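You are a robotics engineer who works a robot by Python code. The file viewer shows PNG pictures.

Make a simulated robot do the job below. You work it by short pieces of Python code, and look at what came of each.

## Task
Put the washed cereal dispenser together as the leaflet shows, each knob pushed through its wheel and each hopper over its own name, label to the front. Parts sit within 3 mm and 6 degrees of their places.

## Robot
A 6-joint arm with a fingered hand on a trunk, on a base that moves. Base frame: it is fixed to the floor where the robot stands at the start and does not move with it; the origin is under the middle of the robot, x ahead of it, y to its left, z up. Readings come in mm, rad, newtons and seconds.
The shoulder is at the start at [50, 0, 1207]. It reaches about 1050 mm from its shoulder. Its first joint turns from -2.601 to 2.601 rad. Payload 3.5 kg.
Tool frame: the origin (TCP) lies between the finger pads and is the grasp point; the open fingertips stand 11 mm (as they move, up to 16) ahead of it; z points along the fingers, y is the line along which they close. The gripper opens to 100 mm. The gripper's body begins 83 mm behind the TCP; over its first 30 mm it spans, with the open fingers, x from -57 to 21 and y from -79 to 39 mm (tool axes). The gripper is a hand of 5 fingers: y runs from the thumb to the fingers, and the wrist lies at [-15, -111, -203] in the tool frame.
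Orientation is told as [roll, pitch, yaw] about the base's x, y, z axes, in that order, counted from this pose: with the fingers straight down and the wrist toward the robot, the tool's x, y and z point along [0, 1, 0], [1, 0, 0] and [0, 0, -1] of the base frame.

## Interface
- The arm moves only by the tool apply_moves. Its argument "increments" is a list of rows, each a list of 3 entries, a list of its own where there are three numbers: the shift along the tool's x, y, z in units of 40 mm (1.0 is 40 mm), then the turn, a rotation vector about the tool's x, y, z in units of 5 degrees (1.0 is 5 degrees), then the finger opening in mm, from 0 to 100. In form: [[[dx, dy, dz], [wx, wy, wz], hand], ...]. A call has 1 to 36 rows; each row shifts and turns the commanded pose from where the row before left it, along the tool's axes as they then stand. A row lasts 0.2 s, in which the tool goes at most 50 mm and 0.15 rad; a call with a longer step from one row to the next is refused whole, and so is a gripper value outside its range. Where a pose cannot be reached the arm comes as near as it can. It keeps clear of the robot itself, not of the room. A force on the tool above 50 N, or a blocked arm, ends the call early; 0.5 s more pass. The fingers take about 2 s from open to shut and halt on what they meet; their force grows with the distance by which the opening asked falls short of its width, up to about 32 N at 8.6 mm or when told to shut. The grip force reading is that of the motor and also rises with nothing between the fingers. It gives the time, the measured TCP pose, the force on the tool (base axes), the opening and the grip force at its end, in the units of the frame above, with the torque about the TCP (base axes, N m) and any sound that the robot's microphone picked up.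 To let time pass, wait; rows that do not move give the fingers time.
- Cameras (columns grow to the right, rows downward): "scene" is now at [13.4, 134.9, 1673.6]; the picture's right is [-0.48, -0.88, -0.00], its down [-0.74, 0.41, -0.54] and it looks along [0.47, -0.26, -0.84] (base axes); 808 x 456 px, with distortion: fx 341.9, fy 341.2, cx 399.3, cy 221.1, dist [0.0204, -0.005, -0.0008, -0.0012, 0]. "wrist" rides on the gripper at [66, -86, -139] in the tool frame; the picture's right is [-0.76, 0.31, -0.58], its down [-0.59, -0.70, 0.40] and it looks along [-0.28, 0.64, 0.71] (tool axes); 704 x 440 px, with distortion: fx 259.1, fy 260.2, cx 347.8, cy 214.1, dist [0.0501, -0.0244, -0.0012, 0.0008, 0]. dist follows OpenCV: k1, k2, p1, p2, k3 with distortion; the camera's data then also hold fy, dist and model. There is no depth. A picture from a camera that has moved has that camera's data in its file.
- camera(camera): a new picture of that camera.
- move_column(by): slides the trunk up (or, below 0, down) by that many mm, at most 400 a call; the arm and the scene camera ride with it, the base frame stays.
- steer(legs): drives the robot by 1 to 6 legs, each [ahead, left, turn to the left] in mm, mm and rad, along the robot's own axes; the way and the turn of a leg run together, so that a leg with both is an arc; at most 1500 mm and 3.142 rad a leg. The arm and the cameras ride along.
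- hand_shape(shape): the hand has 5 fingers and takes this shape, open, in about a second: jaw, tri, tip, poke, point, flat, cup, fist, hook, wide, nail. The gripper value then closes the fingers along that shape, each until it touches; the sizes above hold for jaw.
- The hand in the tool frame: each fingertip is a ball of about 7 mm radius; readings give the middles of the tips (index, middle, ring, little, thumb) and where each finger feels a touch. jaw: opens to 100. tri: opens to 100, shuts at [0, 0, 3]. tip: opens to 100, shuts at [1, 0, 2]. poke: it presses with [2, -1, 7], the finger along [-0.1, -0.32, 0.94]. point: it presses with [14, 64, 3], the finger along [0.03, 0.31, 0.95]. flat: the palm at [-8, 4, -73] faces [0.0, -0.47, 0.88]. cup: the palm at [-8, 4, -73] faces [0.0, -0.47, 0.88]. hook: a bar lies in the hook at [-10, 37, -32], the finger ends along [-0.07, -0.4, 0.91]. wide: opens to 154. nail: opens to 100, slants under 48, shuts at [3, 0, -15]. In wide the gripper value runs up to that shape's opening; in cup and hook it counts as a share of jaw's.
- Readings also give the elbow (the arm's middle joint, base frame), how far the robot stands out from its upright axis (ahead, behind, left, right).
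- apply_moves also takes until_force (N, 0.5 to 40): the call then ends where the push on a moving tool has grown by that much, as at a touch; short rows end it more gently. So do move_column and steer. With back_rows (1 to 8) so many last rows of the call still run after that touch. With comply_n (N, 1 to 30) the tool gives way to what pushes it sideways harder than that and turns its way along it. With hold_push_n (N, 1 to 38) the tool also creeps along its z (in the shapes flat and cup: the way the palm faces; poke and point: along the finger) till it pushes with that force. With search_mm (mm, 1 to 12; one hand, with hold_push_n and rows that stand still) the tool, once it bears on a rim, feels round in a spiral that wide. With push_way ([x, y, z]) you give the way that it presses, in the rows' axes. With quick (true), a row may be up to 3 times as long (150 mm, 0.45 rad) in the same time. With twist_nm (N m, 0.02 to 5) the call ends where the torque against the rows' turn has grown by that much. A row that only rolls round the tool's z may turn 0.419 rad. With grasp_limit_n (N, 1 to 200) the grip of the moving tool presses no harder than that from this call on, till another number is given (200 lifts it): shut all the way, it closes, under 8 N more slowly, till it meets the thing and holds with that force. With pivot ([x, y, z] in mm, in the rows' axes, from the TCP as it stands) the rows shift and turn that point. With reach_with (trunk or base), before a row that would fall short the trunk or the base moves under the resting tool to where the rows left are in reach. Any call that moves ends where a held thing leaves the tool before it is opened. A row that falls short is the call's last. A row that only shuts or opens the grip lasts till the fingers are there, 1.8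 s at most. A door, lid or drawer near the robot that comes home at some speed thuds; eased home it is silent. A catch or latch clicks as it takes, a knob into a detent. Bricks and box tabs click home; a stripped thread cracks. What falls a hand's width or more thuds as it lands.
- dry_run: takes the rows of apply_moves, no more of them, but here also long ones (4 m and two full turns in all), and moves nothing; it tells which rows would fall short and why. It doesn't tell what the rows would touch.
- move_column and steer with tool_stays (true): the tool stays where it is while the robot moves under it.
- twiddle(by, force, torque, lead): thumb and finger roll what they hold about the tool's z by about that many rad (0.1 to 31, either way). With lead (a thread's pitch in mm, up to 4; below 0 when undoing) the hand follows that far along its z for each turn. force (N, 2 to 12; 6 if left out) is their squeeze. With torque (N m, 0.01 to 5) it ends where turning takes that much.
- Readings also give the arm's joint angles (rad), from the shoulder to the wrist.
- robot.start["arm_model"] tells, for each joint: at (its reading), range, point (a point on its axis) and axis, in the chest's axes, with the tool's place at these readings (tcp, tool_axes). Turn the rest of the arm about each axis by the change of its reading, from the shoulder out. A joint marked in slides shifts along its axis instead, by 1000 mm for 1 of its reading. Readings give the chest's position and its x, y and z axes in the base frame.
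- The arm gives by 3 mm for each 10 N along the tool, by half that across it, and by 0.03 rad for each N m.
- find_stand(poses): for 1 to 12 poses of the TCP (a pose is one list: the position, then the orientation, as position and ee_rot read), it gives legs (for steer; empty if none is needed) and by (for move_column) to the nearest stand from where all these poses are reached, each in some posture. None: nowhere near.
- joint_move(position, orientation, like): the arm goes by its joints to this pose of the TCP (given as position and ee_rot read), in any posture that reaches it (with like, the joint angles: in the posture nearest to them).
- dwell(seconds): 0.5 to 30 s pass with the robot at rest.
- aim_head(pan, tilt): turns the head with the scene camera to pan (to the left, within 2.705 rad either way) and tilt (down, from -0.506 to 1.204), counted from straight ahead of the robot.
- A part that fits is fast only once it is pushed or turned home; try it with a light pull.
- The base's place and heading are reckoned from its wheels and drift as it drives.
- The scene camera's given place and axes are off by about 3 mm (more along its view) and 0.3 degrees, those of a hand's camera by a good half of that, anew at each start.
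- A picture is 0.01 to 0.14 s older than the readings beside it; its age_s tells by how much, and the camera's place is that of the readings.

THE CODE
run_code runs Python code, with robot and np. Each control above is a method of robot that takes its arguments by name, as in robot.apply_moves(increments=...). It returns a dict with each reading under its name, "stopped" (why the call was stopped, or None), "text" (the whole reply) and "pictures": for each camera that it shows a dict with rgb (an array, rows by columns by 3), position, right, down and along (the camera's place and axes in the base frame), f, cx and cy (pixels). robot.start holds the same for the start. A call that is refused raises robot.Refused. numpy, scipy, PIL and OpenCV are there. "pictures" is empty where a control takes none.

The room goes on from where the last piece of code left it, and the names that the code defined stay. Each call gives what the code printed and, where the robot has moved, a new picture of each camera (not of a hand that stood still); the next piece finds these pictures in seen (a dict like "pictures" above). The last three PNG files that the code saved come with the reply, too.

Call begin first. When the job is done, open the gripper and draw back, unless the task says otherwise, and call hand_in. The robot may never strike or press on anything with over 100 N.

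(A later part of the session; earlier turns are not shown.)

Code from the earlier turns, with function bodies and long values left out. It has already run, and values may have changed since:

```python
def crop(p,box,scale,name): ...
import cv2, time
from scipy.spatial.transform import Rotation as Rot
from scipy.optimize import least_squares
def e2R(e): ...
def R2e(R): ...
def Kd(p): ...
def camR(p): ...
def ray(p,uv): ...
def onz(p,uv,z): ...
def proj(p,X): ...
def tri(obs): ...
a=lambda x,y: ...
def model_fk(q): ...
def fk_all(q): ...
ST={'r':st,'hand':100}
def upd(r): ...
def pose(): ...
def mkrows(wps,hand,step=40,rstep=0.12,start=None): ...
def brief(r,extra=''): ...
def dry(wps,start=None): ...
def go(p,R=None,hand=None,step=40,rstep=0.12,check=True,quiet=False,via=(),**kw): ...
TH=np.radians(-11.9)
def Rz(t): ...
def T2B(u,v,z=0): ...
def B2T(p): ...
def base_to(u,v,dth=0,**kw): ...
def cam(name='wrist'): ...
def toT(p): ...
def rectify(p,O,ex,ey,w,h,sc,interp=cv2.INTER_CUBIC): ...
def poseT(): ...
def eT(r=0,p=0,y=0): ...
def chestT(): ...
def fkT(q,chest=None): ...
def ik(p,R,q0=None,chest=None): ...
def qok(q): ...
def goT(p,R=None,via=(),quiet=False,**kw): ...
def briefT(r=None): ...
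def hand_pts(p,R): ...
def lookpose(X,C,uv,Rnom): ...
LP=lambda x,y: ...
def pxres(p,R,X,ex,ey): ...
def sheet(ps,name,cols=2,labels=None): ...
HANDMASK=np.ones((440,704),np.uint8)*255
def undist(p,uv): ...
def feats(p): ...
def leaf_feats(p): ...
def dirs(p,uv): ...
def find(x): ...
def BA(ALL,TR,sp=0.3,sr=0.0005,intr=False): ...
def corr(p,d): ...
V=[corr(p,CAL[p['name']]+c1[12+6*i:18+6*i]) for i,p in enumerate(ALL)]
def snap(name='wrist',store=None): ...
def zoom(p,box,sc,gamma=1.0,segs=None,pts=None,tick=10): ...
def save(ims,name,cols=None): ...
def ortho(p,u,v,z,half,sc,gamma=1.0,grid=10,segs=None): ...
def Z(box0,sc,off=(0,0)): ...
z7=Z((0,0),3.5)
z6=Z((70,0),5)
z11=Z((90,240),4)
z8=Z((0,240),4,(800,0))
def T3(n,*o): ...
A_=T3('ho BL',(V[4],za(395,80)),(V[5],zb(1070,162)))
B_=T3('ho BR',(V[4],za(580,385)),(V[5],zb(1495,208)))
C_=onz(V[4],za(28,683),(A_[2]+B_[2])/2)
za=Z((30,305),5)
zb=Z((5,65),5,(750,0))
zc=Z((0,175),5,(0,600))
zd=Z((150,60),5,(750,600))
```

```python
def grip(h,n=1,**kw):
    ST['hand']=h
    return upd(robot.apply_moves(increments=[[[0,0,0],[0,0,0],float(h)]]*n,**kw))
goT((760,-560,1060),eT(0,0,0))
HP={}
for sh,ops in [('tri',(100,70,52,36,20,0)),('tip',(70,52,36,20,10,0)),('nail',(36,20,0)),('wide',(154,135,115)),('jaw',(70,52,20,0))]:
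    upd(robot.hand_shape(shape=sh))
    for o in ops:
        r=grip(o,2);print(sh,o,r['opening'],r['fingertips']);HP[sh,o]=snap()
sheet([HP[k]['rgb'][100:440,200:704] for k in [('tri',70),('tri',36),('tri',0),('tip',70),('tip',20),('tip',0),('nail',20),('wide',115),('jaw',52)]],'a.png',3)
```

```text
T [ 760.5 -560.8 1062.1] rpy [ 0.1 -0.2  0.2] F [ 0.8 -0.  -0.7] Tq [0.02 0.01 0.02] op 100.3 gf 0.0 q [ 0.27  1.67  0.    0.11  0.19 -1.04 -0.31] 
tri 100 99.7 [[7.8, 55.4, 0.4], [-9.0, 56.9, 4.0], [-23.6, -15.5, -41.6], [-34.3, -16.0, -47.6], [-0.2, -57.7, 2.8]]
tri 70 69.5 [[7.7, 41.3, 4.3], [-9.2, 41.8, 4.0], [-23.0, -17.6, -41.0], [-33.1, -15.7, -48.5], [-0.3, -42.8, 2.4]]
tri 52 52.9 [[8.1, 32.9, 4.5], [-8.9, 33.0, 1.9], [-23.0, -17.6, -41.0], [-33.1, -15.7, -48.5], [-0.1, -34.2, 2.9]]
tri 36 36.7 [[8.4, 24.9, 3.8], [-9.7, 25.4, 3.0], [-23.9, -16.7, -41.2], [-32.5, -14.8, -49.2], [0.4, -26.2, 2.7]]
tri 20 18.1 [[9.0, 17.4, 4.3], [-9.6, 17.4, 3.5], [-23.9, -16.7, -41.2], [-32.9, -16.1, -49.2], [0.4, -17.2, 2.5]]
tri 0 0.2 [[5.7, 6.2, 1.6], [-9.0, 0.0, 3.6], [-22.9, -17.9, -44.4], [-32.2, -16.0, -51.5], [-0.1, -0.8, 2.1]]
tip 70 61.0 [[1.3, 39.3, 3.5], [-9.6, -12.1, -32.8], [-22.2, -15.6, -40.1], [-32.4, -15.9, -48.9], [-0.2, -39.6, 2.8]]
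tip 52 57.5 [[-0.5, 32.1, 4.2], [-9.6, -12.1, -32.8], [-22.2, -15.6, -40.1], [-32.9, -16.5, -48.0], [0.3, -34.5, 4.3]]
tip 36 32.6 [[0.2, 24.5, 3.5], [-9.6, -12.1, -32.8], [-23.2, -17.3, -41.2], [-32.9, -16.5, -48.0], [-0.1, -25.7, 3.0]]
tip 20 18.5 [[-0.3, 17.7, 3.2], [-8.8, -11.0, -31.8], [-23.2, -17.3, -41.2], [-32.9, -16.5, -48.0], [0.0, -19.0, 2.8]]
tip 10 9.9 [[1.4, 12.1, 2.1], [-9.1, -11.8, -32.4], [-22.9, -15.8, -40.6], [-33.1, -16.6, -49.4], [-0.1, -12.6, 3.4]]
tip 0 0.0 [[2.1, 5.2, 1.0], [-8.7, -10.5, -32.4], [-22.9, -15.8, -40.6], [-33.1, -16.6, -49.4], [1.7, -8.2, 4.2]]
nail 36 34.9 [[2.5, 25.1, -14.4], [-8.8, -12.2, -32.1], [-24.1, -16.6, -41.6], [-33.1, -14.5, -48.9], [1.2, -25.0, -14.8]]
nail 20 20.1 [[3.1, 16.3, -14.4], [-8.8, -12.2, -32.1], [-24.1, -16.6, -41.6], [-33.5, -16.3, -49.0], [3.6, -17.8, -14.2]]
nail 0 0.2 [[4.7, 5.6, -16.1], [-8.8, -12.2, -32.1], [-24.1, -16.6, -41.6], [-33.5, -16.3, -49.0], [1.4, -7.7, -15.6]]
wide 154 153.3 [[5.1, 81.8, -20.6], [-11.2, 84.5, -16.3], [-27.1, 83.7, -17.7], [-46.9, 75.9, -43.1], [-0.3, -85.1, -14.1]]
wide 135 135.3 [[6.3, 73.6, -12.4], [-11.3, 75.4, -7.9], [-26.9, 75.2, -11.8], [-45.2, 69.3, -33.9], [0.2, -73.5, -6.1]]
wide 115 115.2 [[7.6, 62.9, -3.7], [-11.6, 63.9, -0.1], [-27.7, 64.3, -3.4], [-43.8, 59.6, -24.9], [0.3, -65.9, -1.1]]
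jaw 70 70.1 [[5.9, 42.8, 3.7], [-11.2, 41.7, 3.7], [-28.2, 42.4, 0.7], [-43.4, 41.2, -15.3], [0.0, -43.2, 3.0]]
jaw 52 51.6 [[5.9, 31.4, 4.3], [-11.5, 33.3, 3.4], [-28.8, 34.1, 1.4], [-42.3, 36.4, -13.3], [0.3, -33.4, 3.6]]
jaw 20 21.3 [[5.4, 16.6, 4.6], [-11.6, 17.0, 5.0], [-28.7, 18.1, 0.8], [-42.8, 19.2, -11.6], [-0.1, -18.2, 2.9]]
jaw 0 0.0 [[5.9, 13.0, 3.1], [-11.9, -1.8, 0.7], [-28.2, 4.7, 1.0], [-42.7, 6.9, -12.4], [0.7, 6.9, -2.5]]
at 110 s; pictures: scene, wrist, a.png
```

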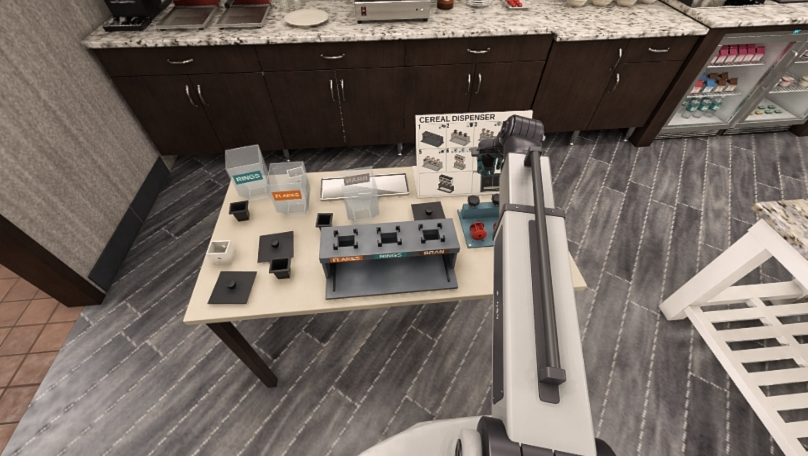

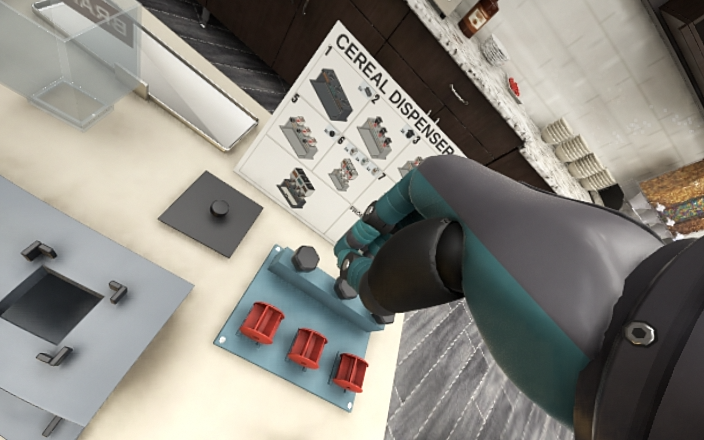

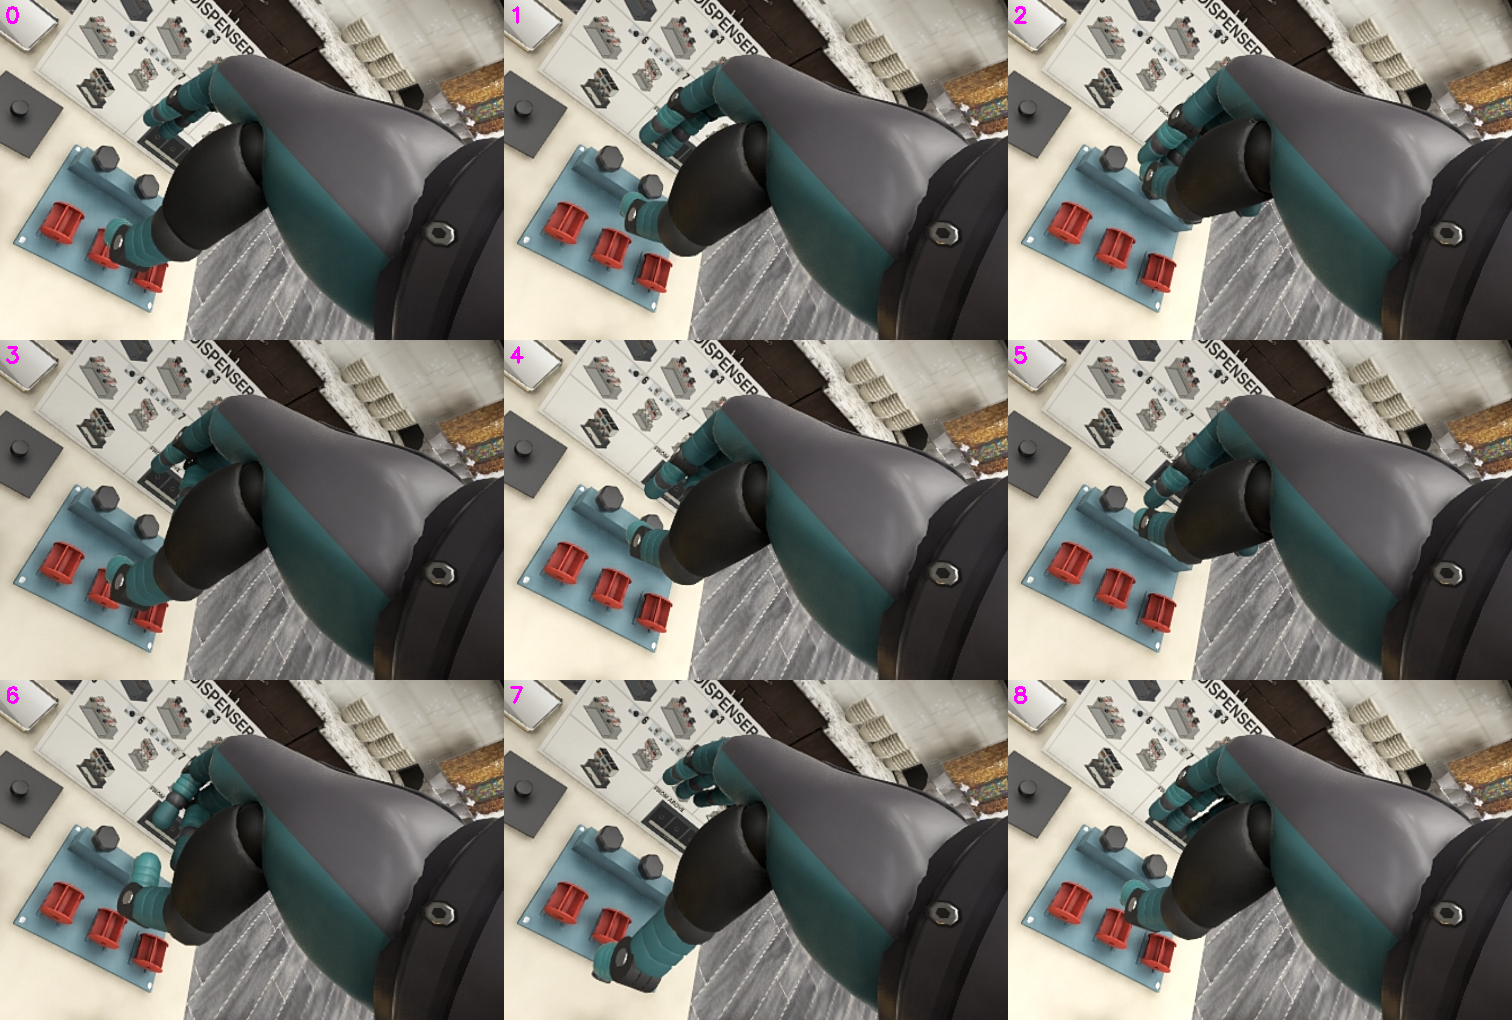

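```python
def RT(z,y):
    z=np.array(z,float);z/=np.linalg.norm(z);y=np.array(y,float);y=y-z*(y@z);y/=np.linalg.norm(y);return np.array([np.cross(y,z),y,z]).T
def ikpath(wps,q0=None,chest=None,start=None,verbose=False):
    p,R=poseT() if start is None else start;q=np.array(ST['r']['joint angles'] if q0 is None else q0);Q=[]
    for p1,R1 in wps:
        p1=np.array(p1,float);rv=Rot.from_matrix(R.T@R1).as_rotvec();n=max(1,int(max(np.linalg.norm(p1-p)/40,np.linalg.norm(rv)/0.15)+1))
        for i in range(1,n+1):
            q=ik(p+(p1-p)*i/n,R@Rot.from_rotvec(rv*i/n).as_matrix(),q,chest);Q.append(q)
        p,R=p1,R1
    Q=np.array(Q);return Q
def rep(Q): print('end',Q[-1],'min',Q.min(0),'max',Q.max(0),'ok',all(qok(q) for q in Q))
RK1=RT((1,0,0),(0,1,0));RK2=RT((1,0,0),(0,-1,0))
for R in (RK1,RK2):
    rep(ikpath([((820,-380,1150),R)]))
    print(dry([(T2B(820,-380,1150),Rz(TH)@R)]))
print(ST['r']['text'])
```

```text
end [ 0.14  1.49  0.    0.06  1.65 -0.78 -3.25] min [ 0.13  1.49  0.    0.03  0.18 -0.95 -3.25] max [ 0.25  1.67  0.    0.09  1.65 -0.41 -0.41] ok False
would fall short: row 9 (row 9: joint 6 at its end (1 is at the shoulder); short by 21.0 mm and 0.227 rad; another posture of the arm reaches the last pose; with reach_with the robot looks for a place from which the rows are in reach)
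end [-0.27  1.44  0.    0.08 -1.67 -0.93  3.3 ] min [-0.27  1.44  0.    0.01 -1.67 -0.96 -0.21] max [ 0.27  1.66  0.    0.1   0.28 -0.26  3.3 ] ok False
would fall short: row 8, 9 (row 8: joint 6 at its end (1 is at the shoulder); short by 6.0 mm and 0.07 rad; another posture of the arm reaches the last pose; with reach_with the robot looks for a place from which the rows are in reach)
time: 109.8
position: [628.9, -705.5, 1061.7]
ee_rot: [0.001, -0.001, -0.209]
wrist_force: [-0.3, 0.3, -0.3]
mean force: [-0.09, -0.15, 0.16]
wrist_torque: [-0.02, 0.02, 0.01]
opening: 0.0
gripper_force: 31.5
shape: jaw
fingertips: [[5.9, 13.0, 3.1], [-11.9, -1.8, 0.7], [-28.2, 4.7, 1.0], [-42.7, 6.9, -12.4], [0.7, 6.9, -2.5]]
joint angles: [0.271, 1.667, 0.0, 0.113, 0.185, -1.045, -0.307]
elbow: [426.4, -651.3, 1254.5]
joints allow a turn about the tool's z of: [2.269, -1.047]
trunk travel left (down, up): [-702.0, 8.0]
robot x, y, heading: [-56.9, -420.9, -0.198]
stands out: [771.0, 324.0, 310.0, 310.0]
chest position: [-57.3, -417.6, 1206.8]
chest axes: [[0.9794, -0.202, 0.0006], [0.202, 0.9794, -0.0003], [-0.0005, 0.0004, 1.0]]
head pan, tilt: [-0.099, 0.85]
at 110 s; pictures: scene, wrist
```

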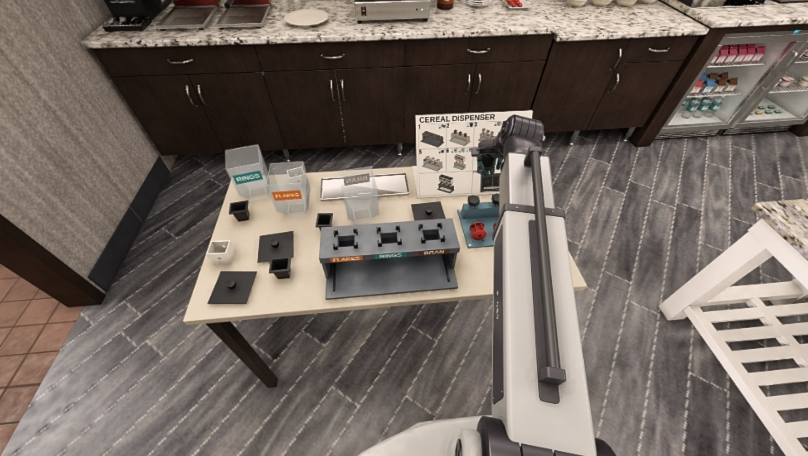

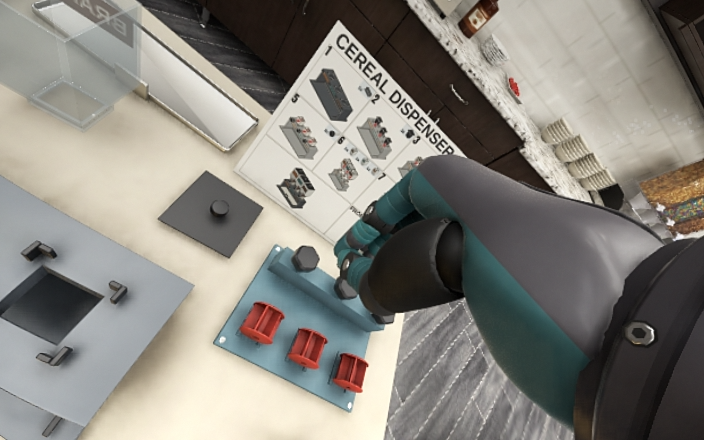

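```python
from scipy.ndimage import map_coordinates
class Mdl:
    def __init__(s): s.S=[];s.T=[]
    def quad(s,a,b,c,d): s.T+= [(a,b,c),(a,c,d)]
    def loop(s,P): s.S+=[(P[i],P[(i+1)%len(P)]) for i in range(len(P))]
    def rect(s,x0,x1,y0,y1,z): return [(x0,y0,z),(x1,y0,z),(x1,y1,z),(x0,y1,z)]
    def walls(s,A,B,edges=True):
        n=len(A)
        for i in range(n):
            s.quad(A[i],A[(i+1)%n],B[(i+1)%n],B[i])
            if edges: s.S.append((A[i],B[i]))
    def cap(s,A): s.T+=[(A[0],A[i],A[i+1]) for i in range(1,len(A)-1)]
    def box(s,x0,x1,y0,y1,z0,z1,top=True,bot=True,vert=True):
        A=s.rect(x0,x1,y0,y1,z0);B=s.rect(x0,x1,y0,y1,z1);s.walls(A,B,vert);s.cap(A);s.cap(B)
        if top:s.loop(B)
        if bot:s.loop(A)
    def out(s): return np.array(s.S,float).reshape(-1,2,3),np.array(s.T,float).reshape(-1,3,3)
def place(m,P):
    R=Rot.from_euler('xyz',np.radians([P.get('rx',0),P.get('ry',0),P.get('yaw',0)])).as_matrix();t=np.array([P['u'],P['v'],P['z']])
    S_,T_=m.out();return S_@R.T+t,T_@R.T+t
def occl(o,X,T_,eps=0.8):
    if len(T_)==0: return np.zeros(len(X),bool)
    D=X-o;L=np.linalg.norm(D,axis=1);D=D/L[:,None];e1=T_[:,1]-T_[:,0];e2=T_[:,2]-T_[:,0];sv=o-T_[:,0];qv=np.cross(sv,e1)
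    det=D@np.cross(e2,e1).T;det=np.where(np.abs(det)<1e-9,1e-9,det)
    uu=(D@np.cross(e2,sv).T)/det;vv=(D@qv.T)/det;t=(e2*qv).sum(1)/det
    return ((uu>=-1e-4)&(vv>=-1e-4)&(uu+vv<=1+1e-4)&(t>0)&(t<L[:,None]-eps)).any(1)
def handmask(p):
    if 'mask' in p: return p['mask']
    h,w=p['rgb'].shape[:2];m=np.ones((h,w),np.uint8)*255
    if p['name']=='wrist':
        if 'tips' not in p: m=HANDMASK.copy()
        else:
            cv2.fillPoly(m,[np.array([(405,190),(412,160),(435,150),(490,163),(560,193),(630,215),(704,232),(704,440),(565,440),(485,375),(455,310)])],0)
            tp,tR=p['tool'];tips=np.array(p['tips'])
            def hull(cs):
                pts=[]
                for c,r in cs:
                    X=tp+tR@np.array(c,float);u=proj(p,X)[0];rr=r*p['f']/((X-p['position'])@p['along'])
                    pts+=[u+rr*np.array([np.cos(t),np.sin(t)]) for t in np.arange(0,6.28,0.4)]
                cv2.fillPoly(m,[cv2.convexHull(np.array(pts).astype(np.int32))],0)
            for k in range(4):
                t=tips[k]
                if t[2]>-25:
                    mid=np.array([t[0],t[1]*0.6+26,-33]);hull([(t,8.5),(mid,11)]);hull([(mid,11),((t[0],28,-72),12)])
            t=tips[4];j=t+np.array([0,-11,-14]);hull([(t,8.5),(j,11.5)]);j2=np.array([3,t[1]*0.55-22,-52]);hull([(j,11.5),(j2,15)]);hull([(j2,16),((5,-28,-85),19)])
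    p['mask']=m;return m
def visible(p,X,T_):
    Xc=(X-p['position'])@camR(p);ok=(Xc[:,2]>20)&(np.linalg.norm(Xc[:,:2],axis=1)<1.75*Xc[:,2])
    uv=proj(p,X);h,w=p['rgb'].shape[:2];ok&=(uv[:,0]>3)&(uv[:,0]<w-4)&(uv[:,1]>3)&(uv[:,1]<h-4)
    m=handmask(p);ii=np.where(ok)[0];ok[ii]=m[uv[ii,1].round().astype(int),uv[ii,0].round().astype(int)]>0
    ii=np.where(ok)[0]
    if len(ii): ok[ii]=~occl(p['position'],X[ii],T_)
    return ok,uv
def samples(S_,ds):
    si=[];tt=[]
    for i,(A_,B_) in enumerate(S_):
        L=np.linalg.norm(B_-A_);n=min(40,max(1,int(L/ds)));si+=[i]*n;tt+=list((np.arange(n)+1)/(n+1))
    return np.array(si),np.array(tt)
def efit(fn,P,free,pics,ranges=(6,4,2.5,1.5,1.5),ds=3,thr=4,extraT=None,prior=None,verbose=True,gamma=0.7):
    P=dict(P);P0=dict(P);prior=prior or {}
    G=[cv2.GaussianBlur((255*(p['rgb']/255.)**gamma).astype('f4'),(0,0),0.6) for p in pics]
    for rg in ranges:
        S_,T_=fn(P);si,tt=samples(S_,ds)
        if extraT is not None: T_=np.vstack([T_,extraT])
        pt=lambda S_:S_[si,0]+(S_[si,1]-S_[si,0])*tt[:,None]
        X=pt(S_);D=S_[si,1]-S_[si,0];D/=np.linalg.norm(D,axis=1,keepdims=True)+1e-9;obs=[]
        for p,g in zip(pics,G):
            ok,uv=visible(p,X,T_);ii=np.where(ok)[0]
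            if len(ii)==0: continue
            uv=uv[ii];tg=proj(p,X[ii]+D[ii]*0.5)-uv;tg/=np.linalg.norm(tg,axis=1,keepdims=True)+1e-9;nn=np.c_[-tg[:,1],tg[:,0]]
            o=np.arange(-rg-1,rg+1.01,0.25);pr=0
            for k in (-1,0,1):
                Q=uv[:,None]+nn[:,None]*o[None,:,None]+tg[:,None]*k
                pr=pr+np.stack([map_coordinates(g[...,c],[Q[...,1],Q[...,0]],order=1,mode='nearest') for c in range(3)],-1)/3
            gr=np.linalg.norm(pr[:,4:]-pr[:,:-4],axis=2)/1.732;oo=o[2:-2]
            pk=np.zeros_like(gr,bool);pk[:,1:-1]=(gr[:,1:-1]>=gr[:,:-2])&(gr[:,1:-1]>gr[:,2:])
            sc=np.where(pk&(gr>thr),np.sqrt(gr)*np.exp(-0.5*(oo/(0.8*rg))**2),0);k=sc.argmax(1);good=sc.max(1)>0;ar=np.arange(len(k));k=np.clip(k,1,len(oo)-2)
            a_,b_,c_=gr[ar,k-1],gr[ar,k],gr[ar,k+1];off=oo[k]+0.25*np.clip(0.5*(a_-c_)/(a_-2*b_+c_-1e-9),-1,1)
            obs.append((p,ii[good],(uv+nn*off[:,None])[good],nn[good],np.minimum(1,b_[good]/12)**0.5))
        obs=[o for o in obs if len(o[1])]
        def res(x):
            Q=dict(P);Q.update(zip(free,x));X=pt(fn(Q)[0])
            r=[((proj(p,X[ii])-f)*nn).sum(1)*w for p,ii,f,nn,w in obs]
            return np.concatenate(r+[np.array([(Q[k]-P0[k])/prior.get(k,30)*0.3 for k in free])])
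        sol=least_squares(res,[P[k] for k in free],loss='cauchy',f_scale=max(0.35,rg/5),max_nfev=12,diff_step=None)
        P.update(zip(free,map(float,sol.x)))
    r=sol.fun[:-len(free)]
    if verbose: print({k:round(P[k],1) for k in free},'n',len(r),'med',round(float(np.median(np.abs(r))),2),'in',round(float((np.abs(r)<0.6).mean()),2))
    return P
def overlay(p,fns,sc=None,pad=15,gamma=0.7,size=650,box=None):
    if not isinstance(fns,list): fns=[fns]
    S_=np.vstack([f[0] for f in fns]);T_=np.vstack([f[1] for f in fns]);Xs=[]
    for A_,B_ in S_: Xs.append(np.linspace(A_,B_,max(2,min(120,int(np.linalg.norm(B_-A_)/1.2)))))
    X=np.vstack(Xs);ok,uv=visible(p,X,T_);uv=uv[ok]
    if len(uv)==0: return np.zeros((10,10,3),np.uint8)
    if box is None: box=np.r_[np.floor(uv.min(0))-pad,np.ceil(uv.max(0))+pad].astype(int)
    sc=sc or min(7,size/max(box[2]-box[0],box[3]-box[1]))
    im=zoom(p,box,sc,gamma,tick=0)
    for q in (uv-box[:2])*sc: cv2.circle(im,(int(q[0]*16),int(q[1]*16)),10,(0,255,0),-1,cv2.LINE_AA,4)
    return im
def m_stand(P):
    m=Mdl();m.box(P['xf'],P['xb'],-P['hw'],P['hw'],-P['th'],0,bot=True)
    for k in (-1,0,1):
        y=k*P['pitch'];m.loop(m.rect(-P['hx'],P['hx'],y-P['hy'],y+P['hy'],0))
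        for sx in (-1,1):
            for sy in (-1,1):
                ix,iy,t,lx,ly,h=P['ix'],P['iy'],P['bt'],P['lx'],P['ly'],P['bh']
                L=[(ix+t,iy+t),(ix-lx,iy+t),(ix-lx,iy),(ix,iy),(ix,iy-ly),(ix+t,iy-ly)]
                A_=[(sx*a_,y+sy*b_,0) for a_,b_ in L];B_=[(sx*a_,y+sy*b_,h) for a_,b_ in L]
                m.loop(A_);m.loop(B_);m.walls(A_,B_);m.cap(B_)
    m.box(P['bxf'],P['bxb'],-P['bw'],P['bw'],P['bz']-P['bth'],P['bz'],bot=False,vert=False)
    for sy in (-1,1): m.box(P['xf']+10,P['xb'],sy*(P['hw']-10),sy*P['hw'],P['bz'],-P['th'],False,False,False)
    m.box(P['xb']-8,P['xb'],-P['hw'],P['hw'],P['bz'],-P['th'],False,False,False)
    return place(m,P)
PS=dict(u=686.2,v=-293.6,z=898.7,yaw=0,xf=-54.7,xb=59.8,hw=200,th=24,pitch=125,hx=20,hy=24,ix=27,iy=30.8,bt=3,lx=11,ly=8,bh=17,bxf=-110,bxb=89,bw=200,bz=-128,bth=8)
print(onz(V[6],z6(88,1062),769),onz(V[6],z6(998,1090),769))
sv=[V[i] for i in (0,6,7,8,9,11)]
PS=efit(m_stand,PS,['u','v','z','yaw','xf','xb','hw','pitch','hx','hy','ix','iy','bt','lx','ly','bh'],sv,ranges=(3,2,1.5,1.2))
save([overlay(V[i],m_stand(PS),size=800) for i in (6,7,8,11)],'a.png',2)
```

```text
[ 578.02 -491.45  769.  ] [ 776.64 -488.88  769.  ]
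{'u': 686.2, 'v': -293.5, 'z': 898.7, 'yaw': -0.0, 'xf': -54.3, 'xb': 59.4, 'hw': 199.8, 'pitch': 125.1, 'hx': 19.7, 'hy': 24.1, 'ix': 26.7, 'iy': 31.1, 'bt': 3.3, 'lx': 8.6, 'ly': 8.9, 'bh': 16.5} n 2246 med 0.35 in 0.72
at 110 s; pictures: a.png
```

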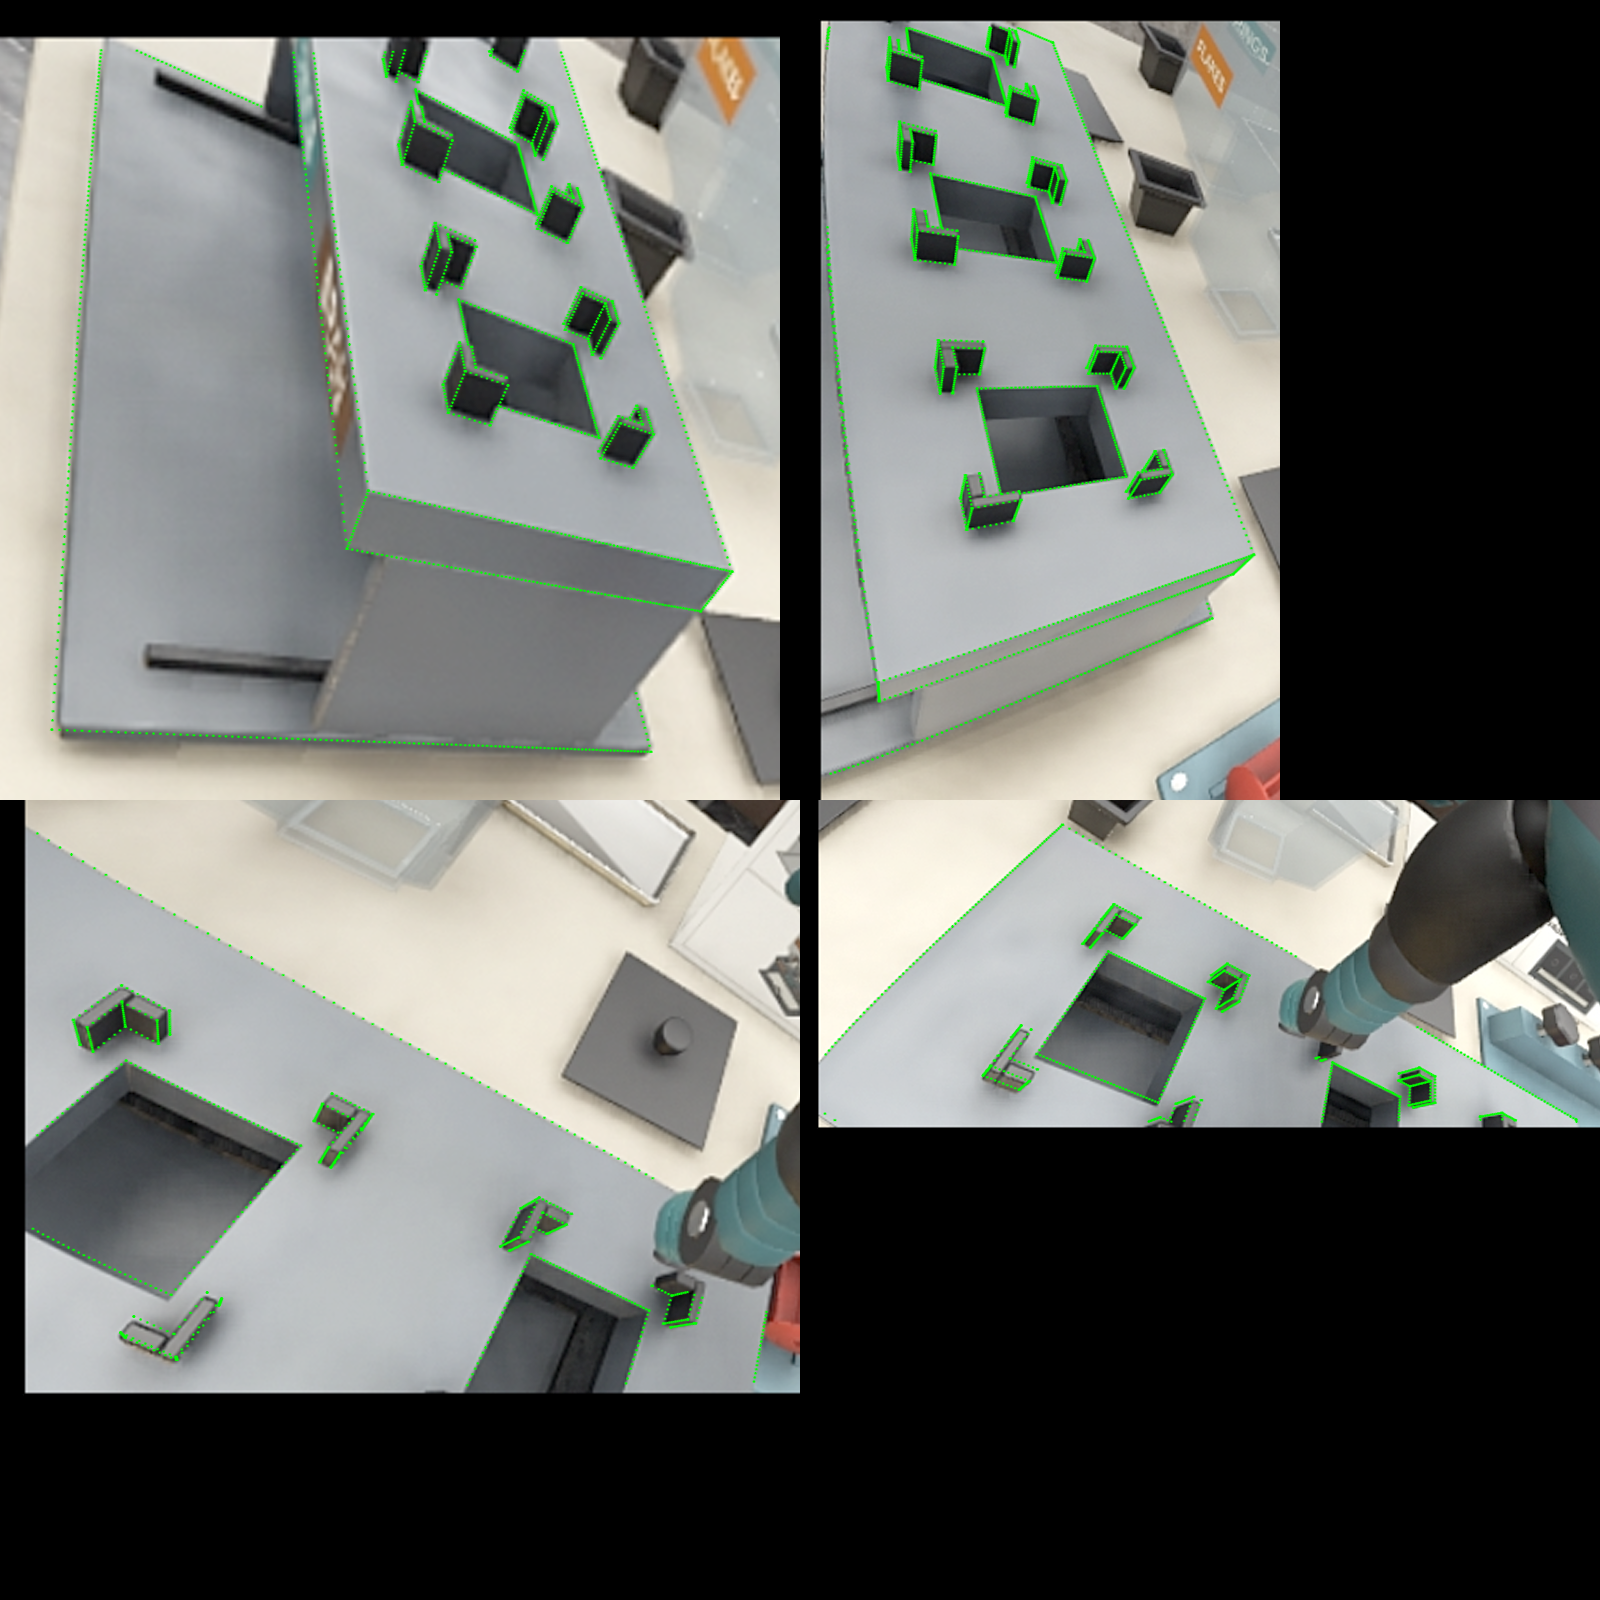

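```python
PS.update(bxf=-107,bz=-129,bxb=89)
PS=efit(m_stand,PS,['bxf','bxb','bz','bw'],sv+[V[10],V[12],V[4]],ranges=(3,2,1.5))
for i in (0,6,7,8,9,11):
    print(i,end=' ');efit(m_stand,PS,['u','v','z','yaw','hx','hy','ix','iy'],[V[i]],ranges=(2.5,2,1.5))
def m_chute(P):
    m=Mdl();a_,b_=P['a'],P['b'];f=P['ft'];H=P['H']
    O=m.rect(-a_,a_,-b_,b_,0);O2=m.rect(-a_,a_,-b_,b_,-f);I=m.rect(-P['ia'],P['ia'],-P['ib'],P['ib'],0)
    m.loop(O);m.loop(O2);m.loop(I);m.walls(O,O2,False);m.walls(O,I,False)
    U=m.rect(-P['ta'],P['ta'],-P['tb'],P['tb'],-f);B_=m.rect(-P['ba'],P['ba'],-P['bb'],P['bb'],-H);m.loop(B_);m.walls(U,B_);m.cap(O2)
    return place(m,P)
PC=dict(u=851.5,v=-84.7,z=815.7,yaw=90-4.6,a=26,b=30,ia=20,ib=24,ft=3,H=57,ta=19,tb=23,ba=14.5,bb=17.5)
PC=efit(m_chute,PC,list(PC),[V[i] for i in (7,8,10,11,12,6)],ranges=(3,2,1.5,1.2))
def circ(r,n=24,ph=0): return [(r*np.cos(t),r*np.sin(t)) for t in ph+np.arange(n)*2*np.pi/n]
def m_wheel(P):
    m=Mdl();L=P['L']/2;t=P['dt'];ph=np.radians(P['ph'])
    for x0,x1 in ((-L,-L+t),(L-t,L)):
        A_=[(x0,y,z) for y,z in circ(P['r'])];B_=[(x1,y,z) for y,z in circ(P['r'])];m.cap(A_);m.cap(B_);m.walls(A_,B_,False);m.loop(A_);m.loop(B_)
    for x in (-L,L): m.loop([(x,y,z) for y,z in circ(P['hr'],6,ph+np.radians(P['hph']))])
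    for k in range(6):
        a_=ph+k*np.pi/3;d=np.array([0,np.cos(a_),np.sin(a_)]);n=np.array([0,-np.sin(a_),np.cos(a_)])*P['vt']/2;e=np.array([L-t,0,0])
        for sg in (-1,1):
            m.S.append((d*P['vr']+sg*n-e,d*P['vr']+sg*n+e));m.quad(d*P['vr']+sg*n-e,d*P['vr']+sg*n+e,sg*n+e,sg*n-e)
    return place(m,P)
PW=dict(u=770.5,v=-599.6,z=792.5,yaw=0,L=40,dt=2,r=25,hr=6,ph=2.7,hph=0,vt=2,vr=24)
PW=efit(m_wheel,PW,list(PW),[V[i] for i in (0,2,3,4,5,6)],ranges=(3,2,1.5,1.2),ds=2)
save([overlay(V[i],m_chute(PC),size=400) for i in (8,10,11,12)]+[overlay(V[i],m_wheel(PW),size=400,pad=5) for i in (2,3,4,5)],'a.png',4)
```

```text
{'bxf': -107.8, 'bxb': 89.8, 'bz': -127.4, 'bw': 199.1} n 2528 med 0.35 in 0.71
0 {'u': 684.6, 'v': -293.4, 'z': 904.0, 'yaw': 0.2, 'hx': 20.6, 'hy': 25.4, 'ix': 27.6, 'iy': 32.2} n 115 med 0.13 in 0.9
6 {'u': 686.2, 'v': -293.7, 'z': 899.0, 'yaw': -0.0, 'hx': 19.8, 'hy': 23.7, 'ix': 26.7, 'iy': 31.0} n 593 med 0.23 in 0.87
7 {'u': 686.5, 'v': -293.5, 'z': 898.5, 'yaw': -0.0, 'hx': 20.1, 'hy': 24.0, 'ix': 27.0, 'iy': 31.0} n 734 med 0.22 in 0.81
8 {'u': 685.9, 'v': -293.6, 'z': 898.9, 'yaw': -0.0, 'hx': 19.8, 'hy': 24.1, 'ix': 26.9, 'iy': 31.0} n 277 med 0.22 in 0.85
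9 {'u': 685.3, 'v': -292.6, 'z': 899.5, 'yaw': -0.1, 'hx': 19.9, 'hy': 24.0, 'ix': 26.9, 'iy': 30.8} n 248 med 0.21 in 0.88
11 {'u': 685.2, 'v': -293.4, 'z': 899.6, 'yaw': 0.0, 'hx': 20.1, 'hy': 24.0, 'ix': 27.0, 'iy': 31.1} n 331 med 0.19 in 0.88
{'u': 851.7, 'v': -84.6, 'z': 815.8, 'yaw': 85.5, 'a': 26.0, 'b': 30.1, 'ia': 19.9, 'ib': 24.0, 'ft': 0.2, 'H': 57.0, 'ta': 19.3, 'tb': 23.5, 'ba': 16.0, 'bb': 17.7} n 1329 med 0.19 in 0.89
{'u': 770.9, 'v': -599.5, 'z': 791.8, 'yaw': 0.1, 'L': 37.9, 'dt': 1.4, 'r': 25.2, 'hr': 4.3, 'ph': 2.7, 'hph': 8.5, 'vt': 2.3, 'vr': 23.9} n 1719 med 0.32 in 0.75
at 110 s; pictures: a.png
```

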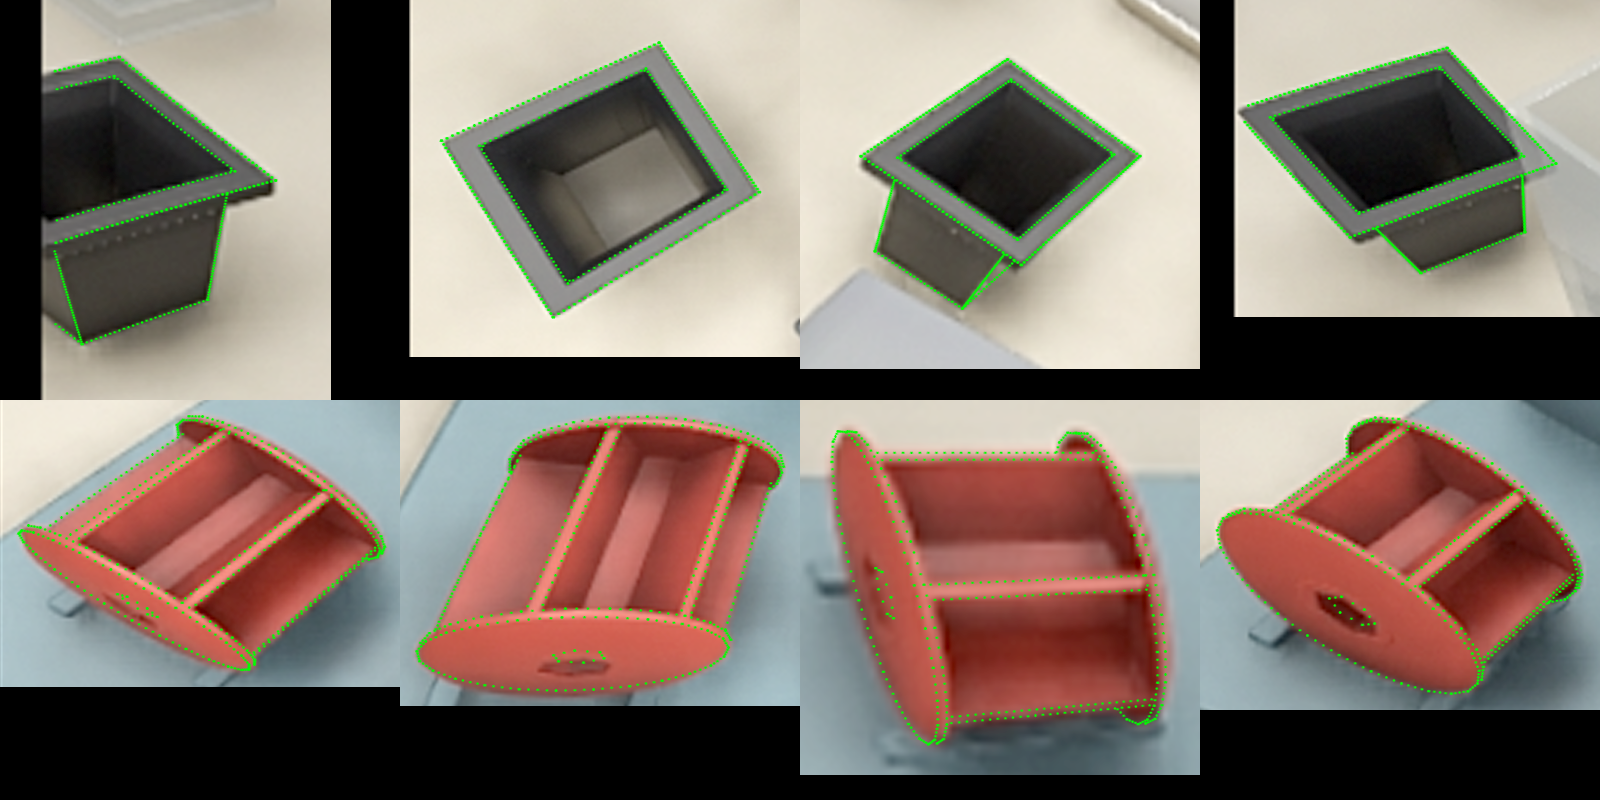

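```python
PS.update(hx=20,hy=24,ix=27,iy=31,pitch=125,hw=200,bw=200,bz=-128);PC.update(ft=3,a=26,b=30,ia=20,ib=24);PW.update(L=40,dt=2,r=24.8,hr=6,hph=0)
def enh(im):
    lab=cv2.cvtColor(im,cv2.COLOR_RGB2LAB);lab[...,0]=cv2.createCLAHE(4,(3,3)).apply(lab[...,0]);return cv2.cvtColor(lab,cv2.COLOR_LAB2RGB)
save([enh(zoom(V[9],(25,105,255,325),3.4)),enh(zoom(V[8],(60,5,290,225),3.4)),enh(zoom(V[10],(55,75,295,290),3.25)),enh(zoom(V[12],(75,50,305,270),3.4))],'a.png',2)
```

```text
at 110 s; pictures: a.png
```

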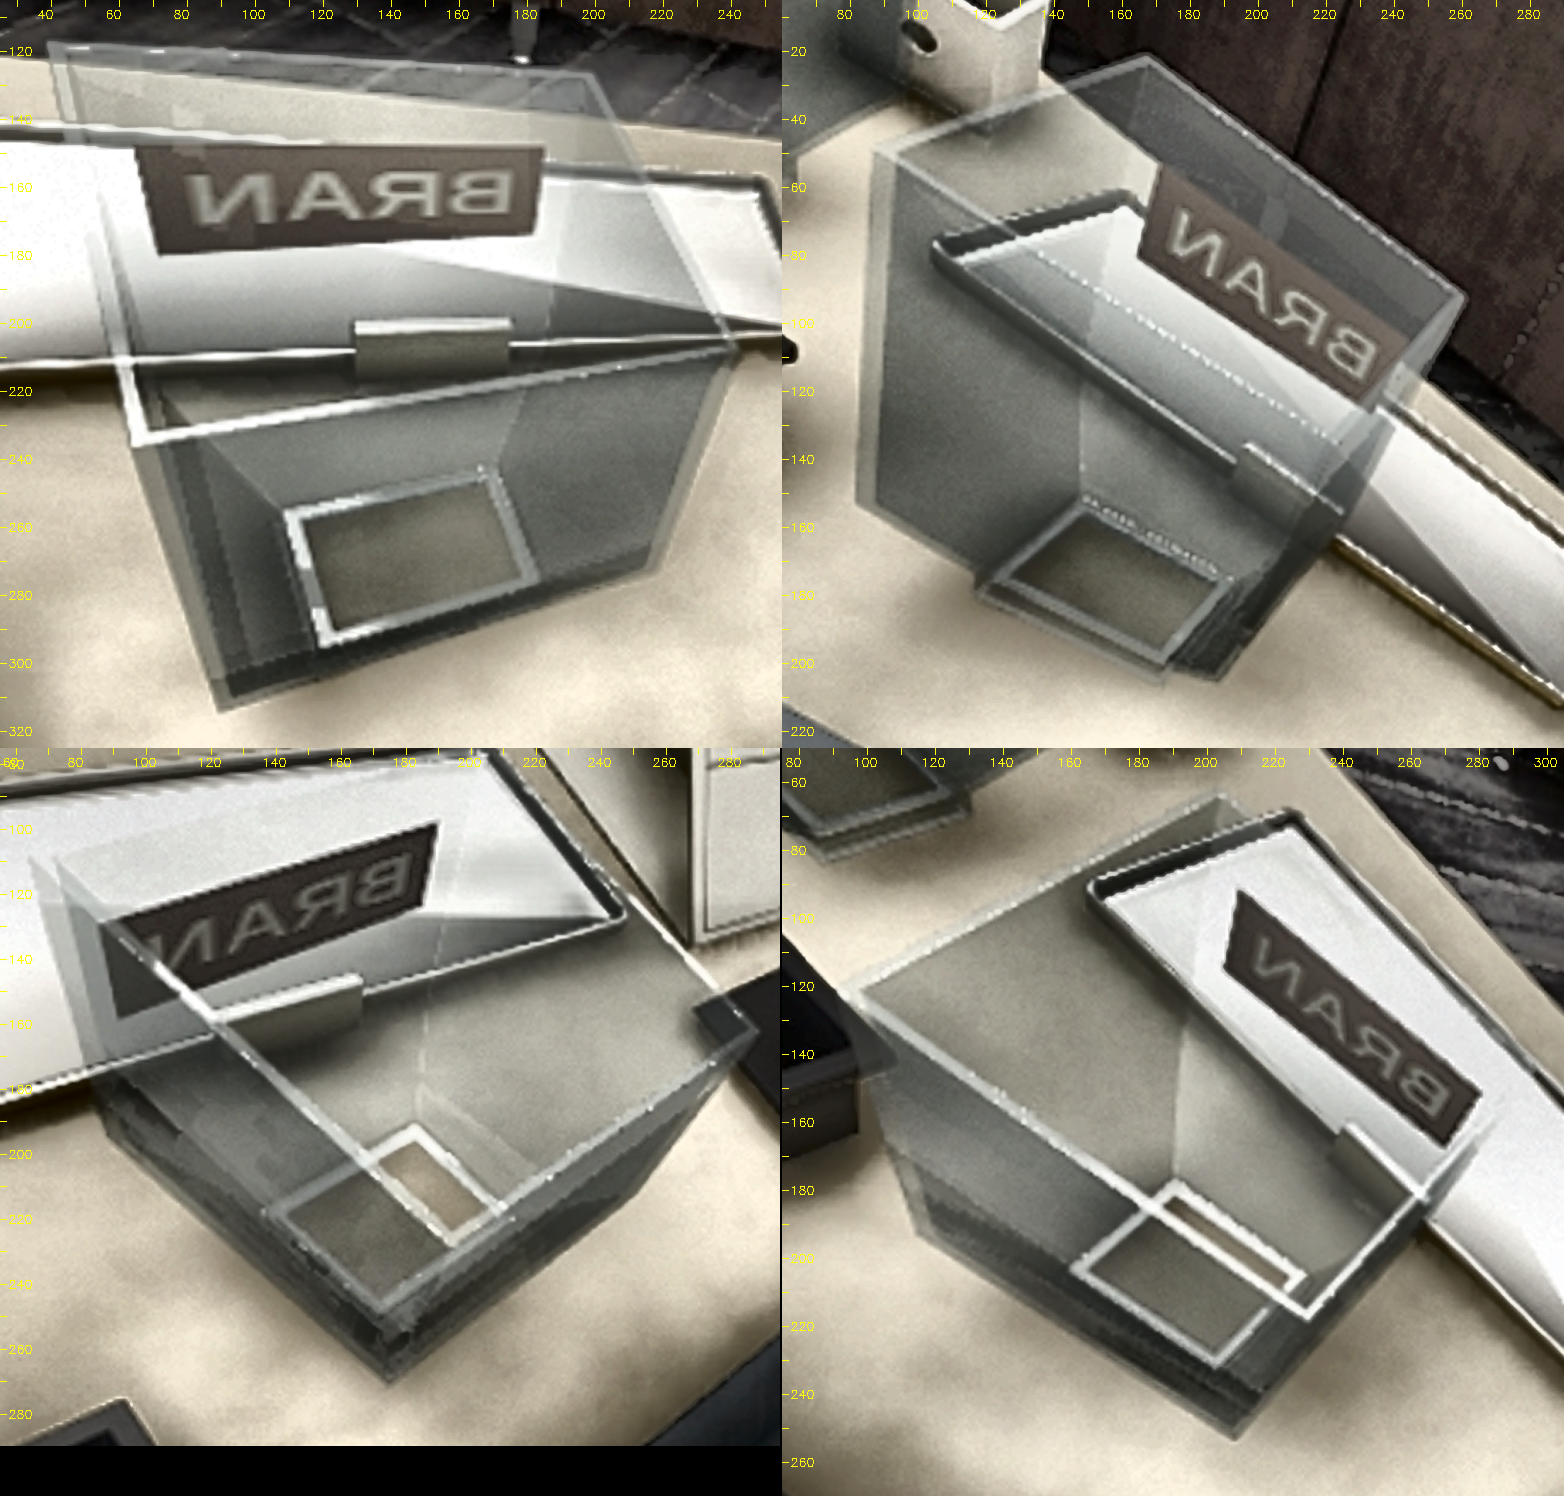

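```python
za=Z((25,105),3.4);zb=Z((60,5),3.4,(782,0));zc=Z((55,75),3.25,(0,748));zd=Z((75,50),3.4,(782,748))
T3('top BL',(V[9],za(48,41)),(V[8],zb(1147,53)),(V[12],zd(1222,793)))
T3('top BR',(V[9],za(592,72)),(V[8],zb(1467,297)))
T3('top FR',(V[9],za(738,352)),(V[8],zb(1345,517)),(V[10],zc(757,1035)),(V[12],zd(1308,1321)))
T3('top FL',(V[9],za(133,446)),(V[8],zb(870,150)),(V[10],zc(452,1247)),(V[12],zd(843,993)))
T3('sh FL',(V[9],za(218,714)),(V[8],zb(855,505)),(V[10],zc(388,1386)),(V[12],zd(917,1232)))
T3('sh FR',(V[9],za(660,571)),(V[8],zb(1218,683)),(V[12],zd(1236,1442)))
T3('neck FL',(V[9],za(320,648)),(V[8],zb(977,587)),(V[12],zd(1069,1269)))
T3('neck BL',(V[9],za(281,509)),(V[8],zb(1083,495)),(V[12],zd(1177,1177)),(V[10],zc(263,1213)))
T3('neck BR',(V[9],za(496,466)),(V[12],zd(1307,1277)),(V[10],zc(415,1123)))
T3('neck FR',(V[9],za(541,581)),(V[12],zd(1216,1369)),(V[8],zb(1163,668)))
T3('neck bot FR',(V[8],zb(1163,686)),(V[11],(287.5,284)))
T3('lab TL',(V[9],za(134,145)),(V[8],zb(1160,163)),(V[12],zd(1238,889)))
T3('lab BL',(V[9],za(158,255)),(V[8],zb(1137,253)),(V[12],zd(1223,968)),(V[10],zc(117,1018)))
T3('lab TR',(V[9],za(545,146)),(V[12],zd(1482,1094)),(V[10],zc(438,821)))
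T3('tab L',(V[9],za(355,321)),(V[8],zb(1247,443)),(V[12],zd(1349,1124)))
T3('tab R',(V[9],za(511,319)),(V[10],zc(360,974)))
T3('tray FL',(V[8],zb(932,245)),(V[12],zd(1087,888)))
T3('tray BL',(V[8],zb(1125,190)),(V[12],zd(1295,810)))
```

```text
top BL [ 952.8 -149.1  938.4] [0.6, 0.9, 1.4]
top BR [ 969.5 -256.8  937.9] [0.3, 0.3]
top FR [ 864.1 -277.1  924.1] [4.8, 9.1, 3.6, 7.2]
top FL [ 845.4 -163.5  936.9] [0.4, 0.6, 0.5, 0.9]
sh FL [ 845.4 -162.8  811.8] [0.6, 0.3, 0.2, 0.7]
sh FR [ 859.3 -272.5  815.2] [0.5, 0.4, 0.5]
neck FL [ 878.6 -181.1  761.5] [2.5, 3.1, 1.3]
neck BL [ 929.  -175.7  772.6] [0.2, 0.6, 1.1, 1.5]
neck BR [ 938.1 -237.2  770. ] [0.2, 0.4, 0.5]
neck FR [ 885.8 -244.3  767.5] [1.1, 1.0, 1.1]
neck bot FR [ 884.  -247.4  758.8] [0.7, 0.7]
lab TL [ 955.1 -158.2  908.2] [0.2, 0.2, 0.1]
lab BL [ 955.4 -157.7  869.7] [0.8, 1.0, 0.2, 0.5]
lab TR [ 968.4 -246.9  907.7] [0.2, 0.1, 0.1]
tab L [ 993.3 -199.7  791.7] [1.4, 1.1, 0.7]
tab R [ 993.3 -248.2  793.4] [0.2, 0.2]
tray FL [997.7 -55.8 769.9] [0.0, 0.0]
tray BL [1113.9  -54.   770.1] [0.3, 0.3]
at 110 s; pictures: none, as the robot has not moved
```

```python
def m_hop(P):
    m=Mdl();a_,b_=P['a'],P['b']
    T_=m.rect(-a_,a_,-b_,b_,P['H']);S_=m.rect(-a_,a_,-b_,b_,P['hs']);m.loop(T_);m.loop(S_)
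    m.S+=list(zip(T_,S_))
    if P.get('neck',1):
        m.loop(m.rect(-P['na'],P['na'],-P['nb'],P['nb'],P['nz']));m.loop(m.rect(-P['ia'],P['ia'],-P['ib'],P['ib'],P['nz']))
    x=-a_-0.3;m.loop([(x,-P['lw'],P['l0']),(x,P['lw'],P['l0']),(x,P['lw'],P['l1']),(x,-P['lw'],P['l1'])])
    return place(m,P)
ZT=758.8
PH=dict(u=907.5,v=-210,z=ZT,yaw=188.8,a=55,b=55,H=179,hs=54,na=26,nb=31,nz=11,ia=22,ib=26,lw=45,l0=111,l1=149)
PH=efit(m_hop,PH,['u','v','yaw','a','b','H','hs','na','nb','nz','ia','ib','lw','l0','l1'],[V[i] for i in (8,9,10,11,12)],ranges=(3,2,1.5,1.2),thr=2)
save([overlay(V[i],m_hop(PH),size=700,gamma=1.3) for i in (9,8,10,12)],'a.png',2)
save([enh(zoom(V[8],(105,140,215,215),7)),enh(zoom(V[11],(240,225,350,300),7)),enh(zoom(V[11],(105,110,215,185),7)),enh(zoom(V[12],(40,15,150,90),7))],'b.png',2)
```

```text
{'u': 907.0, 'v': -209.8, 'yaw': 187.9, 'a': 55.0, 'b': 54.9, 'H': 179.4, 'hs': 53.9, 'na': 27.0, 'nb': 30.8, 'nz': 11.4, 'ia': 22.3, 'ib': 26.8, 'lw': 44.8, 'l0': 110.1, 'l1': 149.4} n 2794 med 0.18 in 0.89
at 110 s; pictures: a.png, b.png
```

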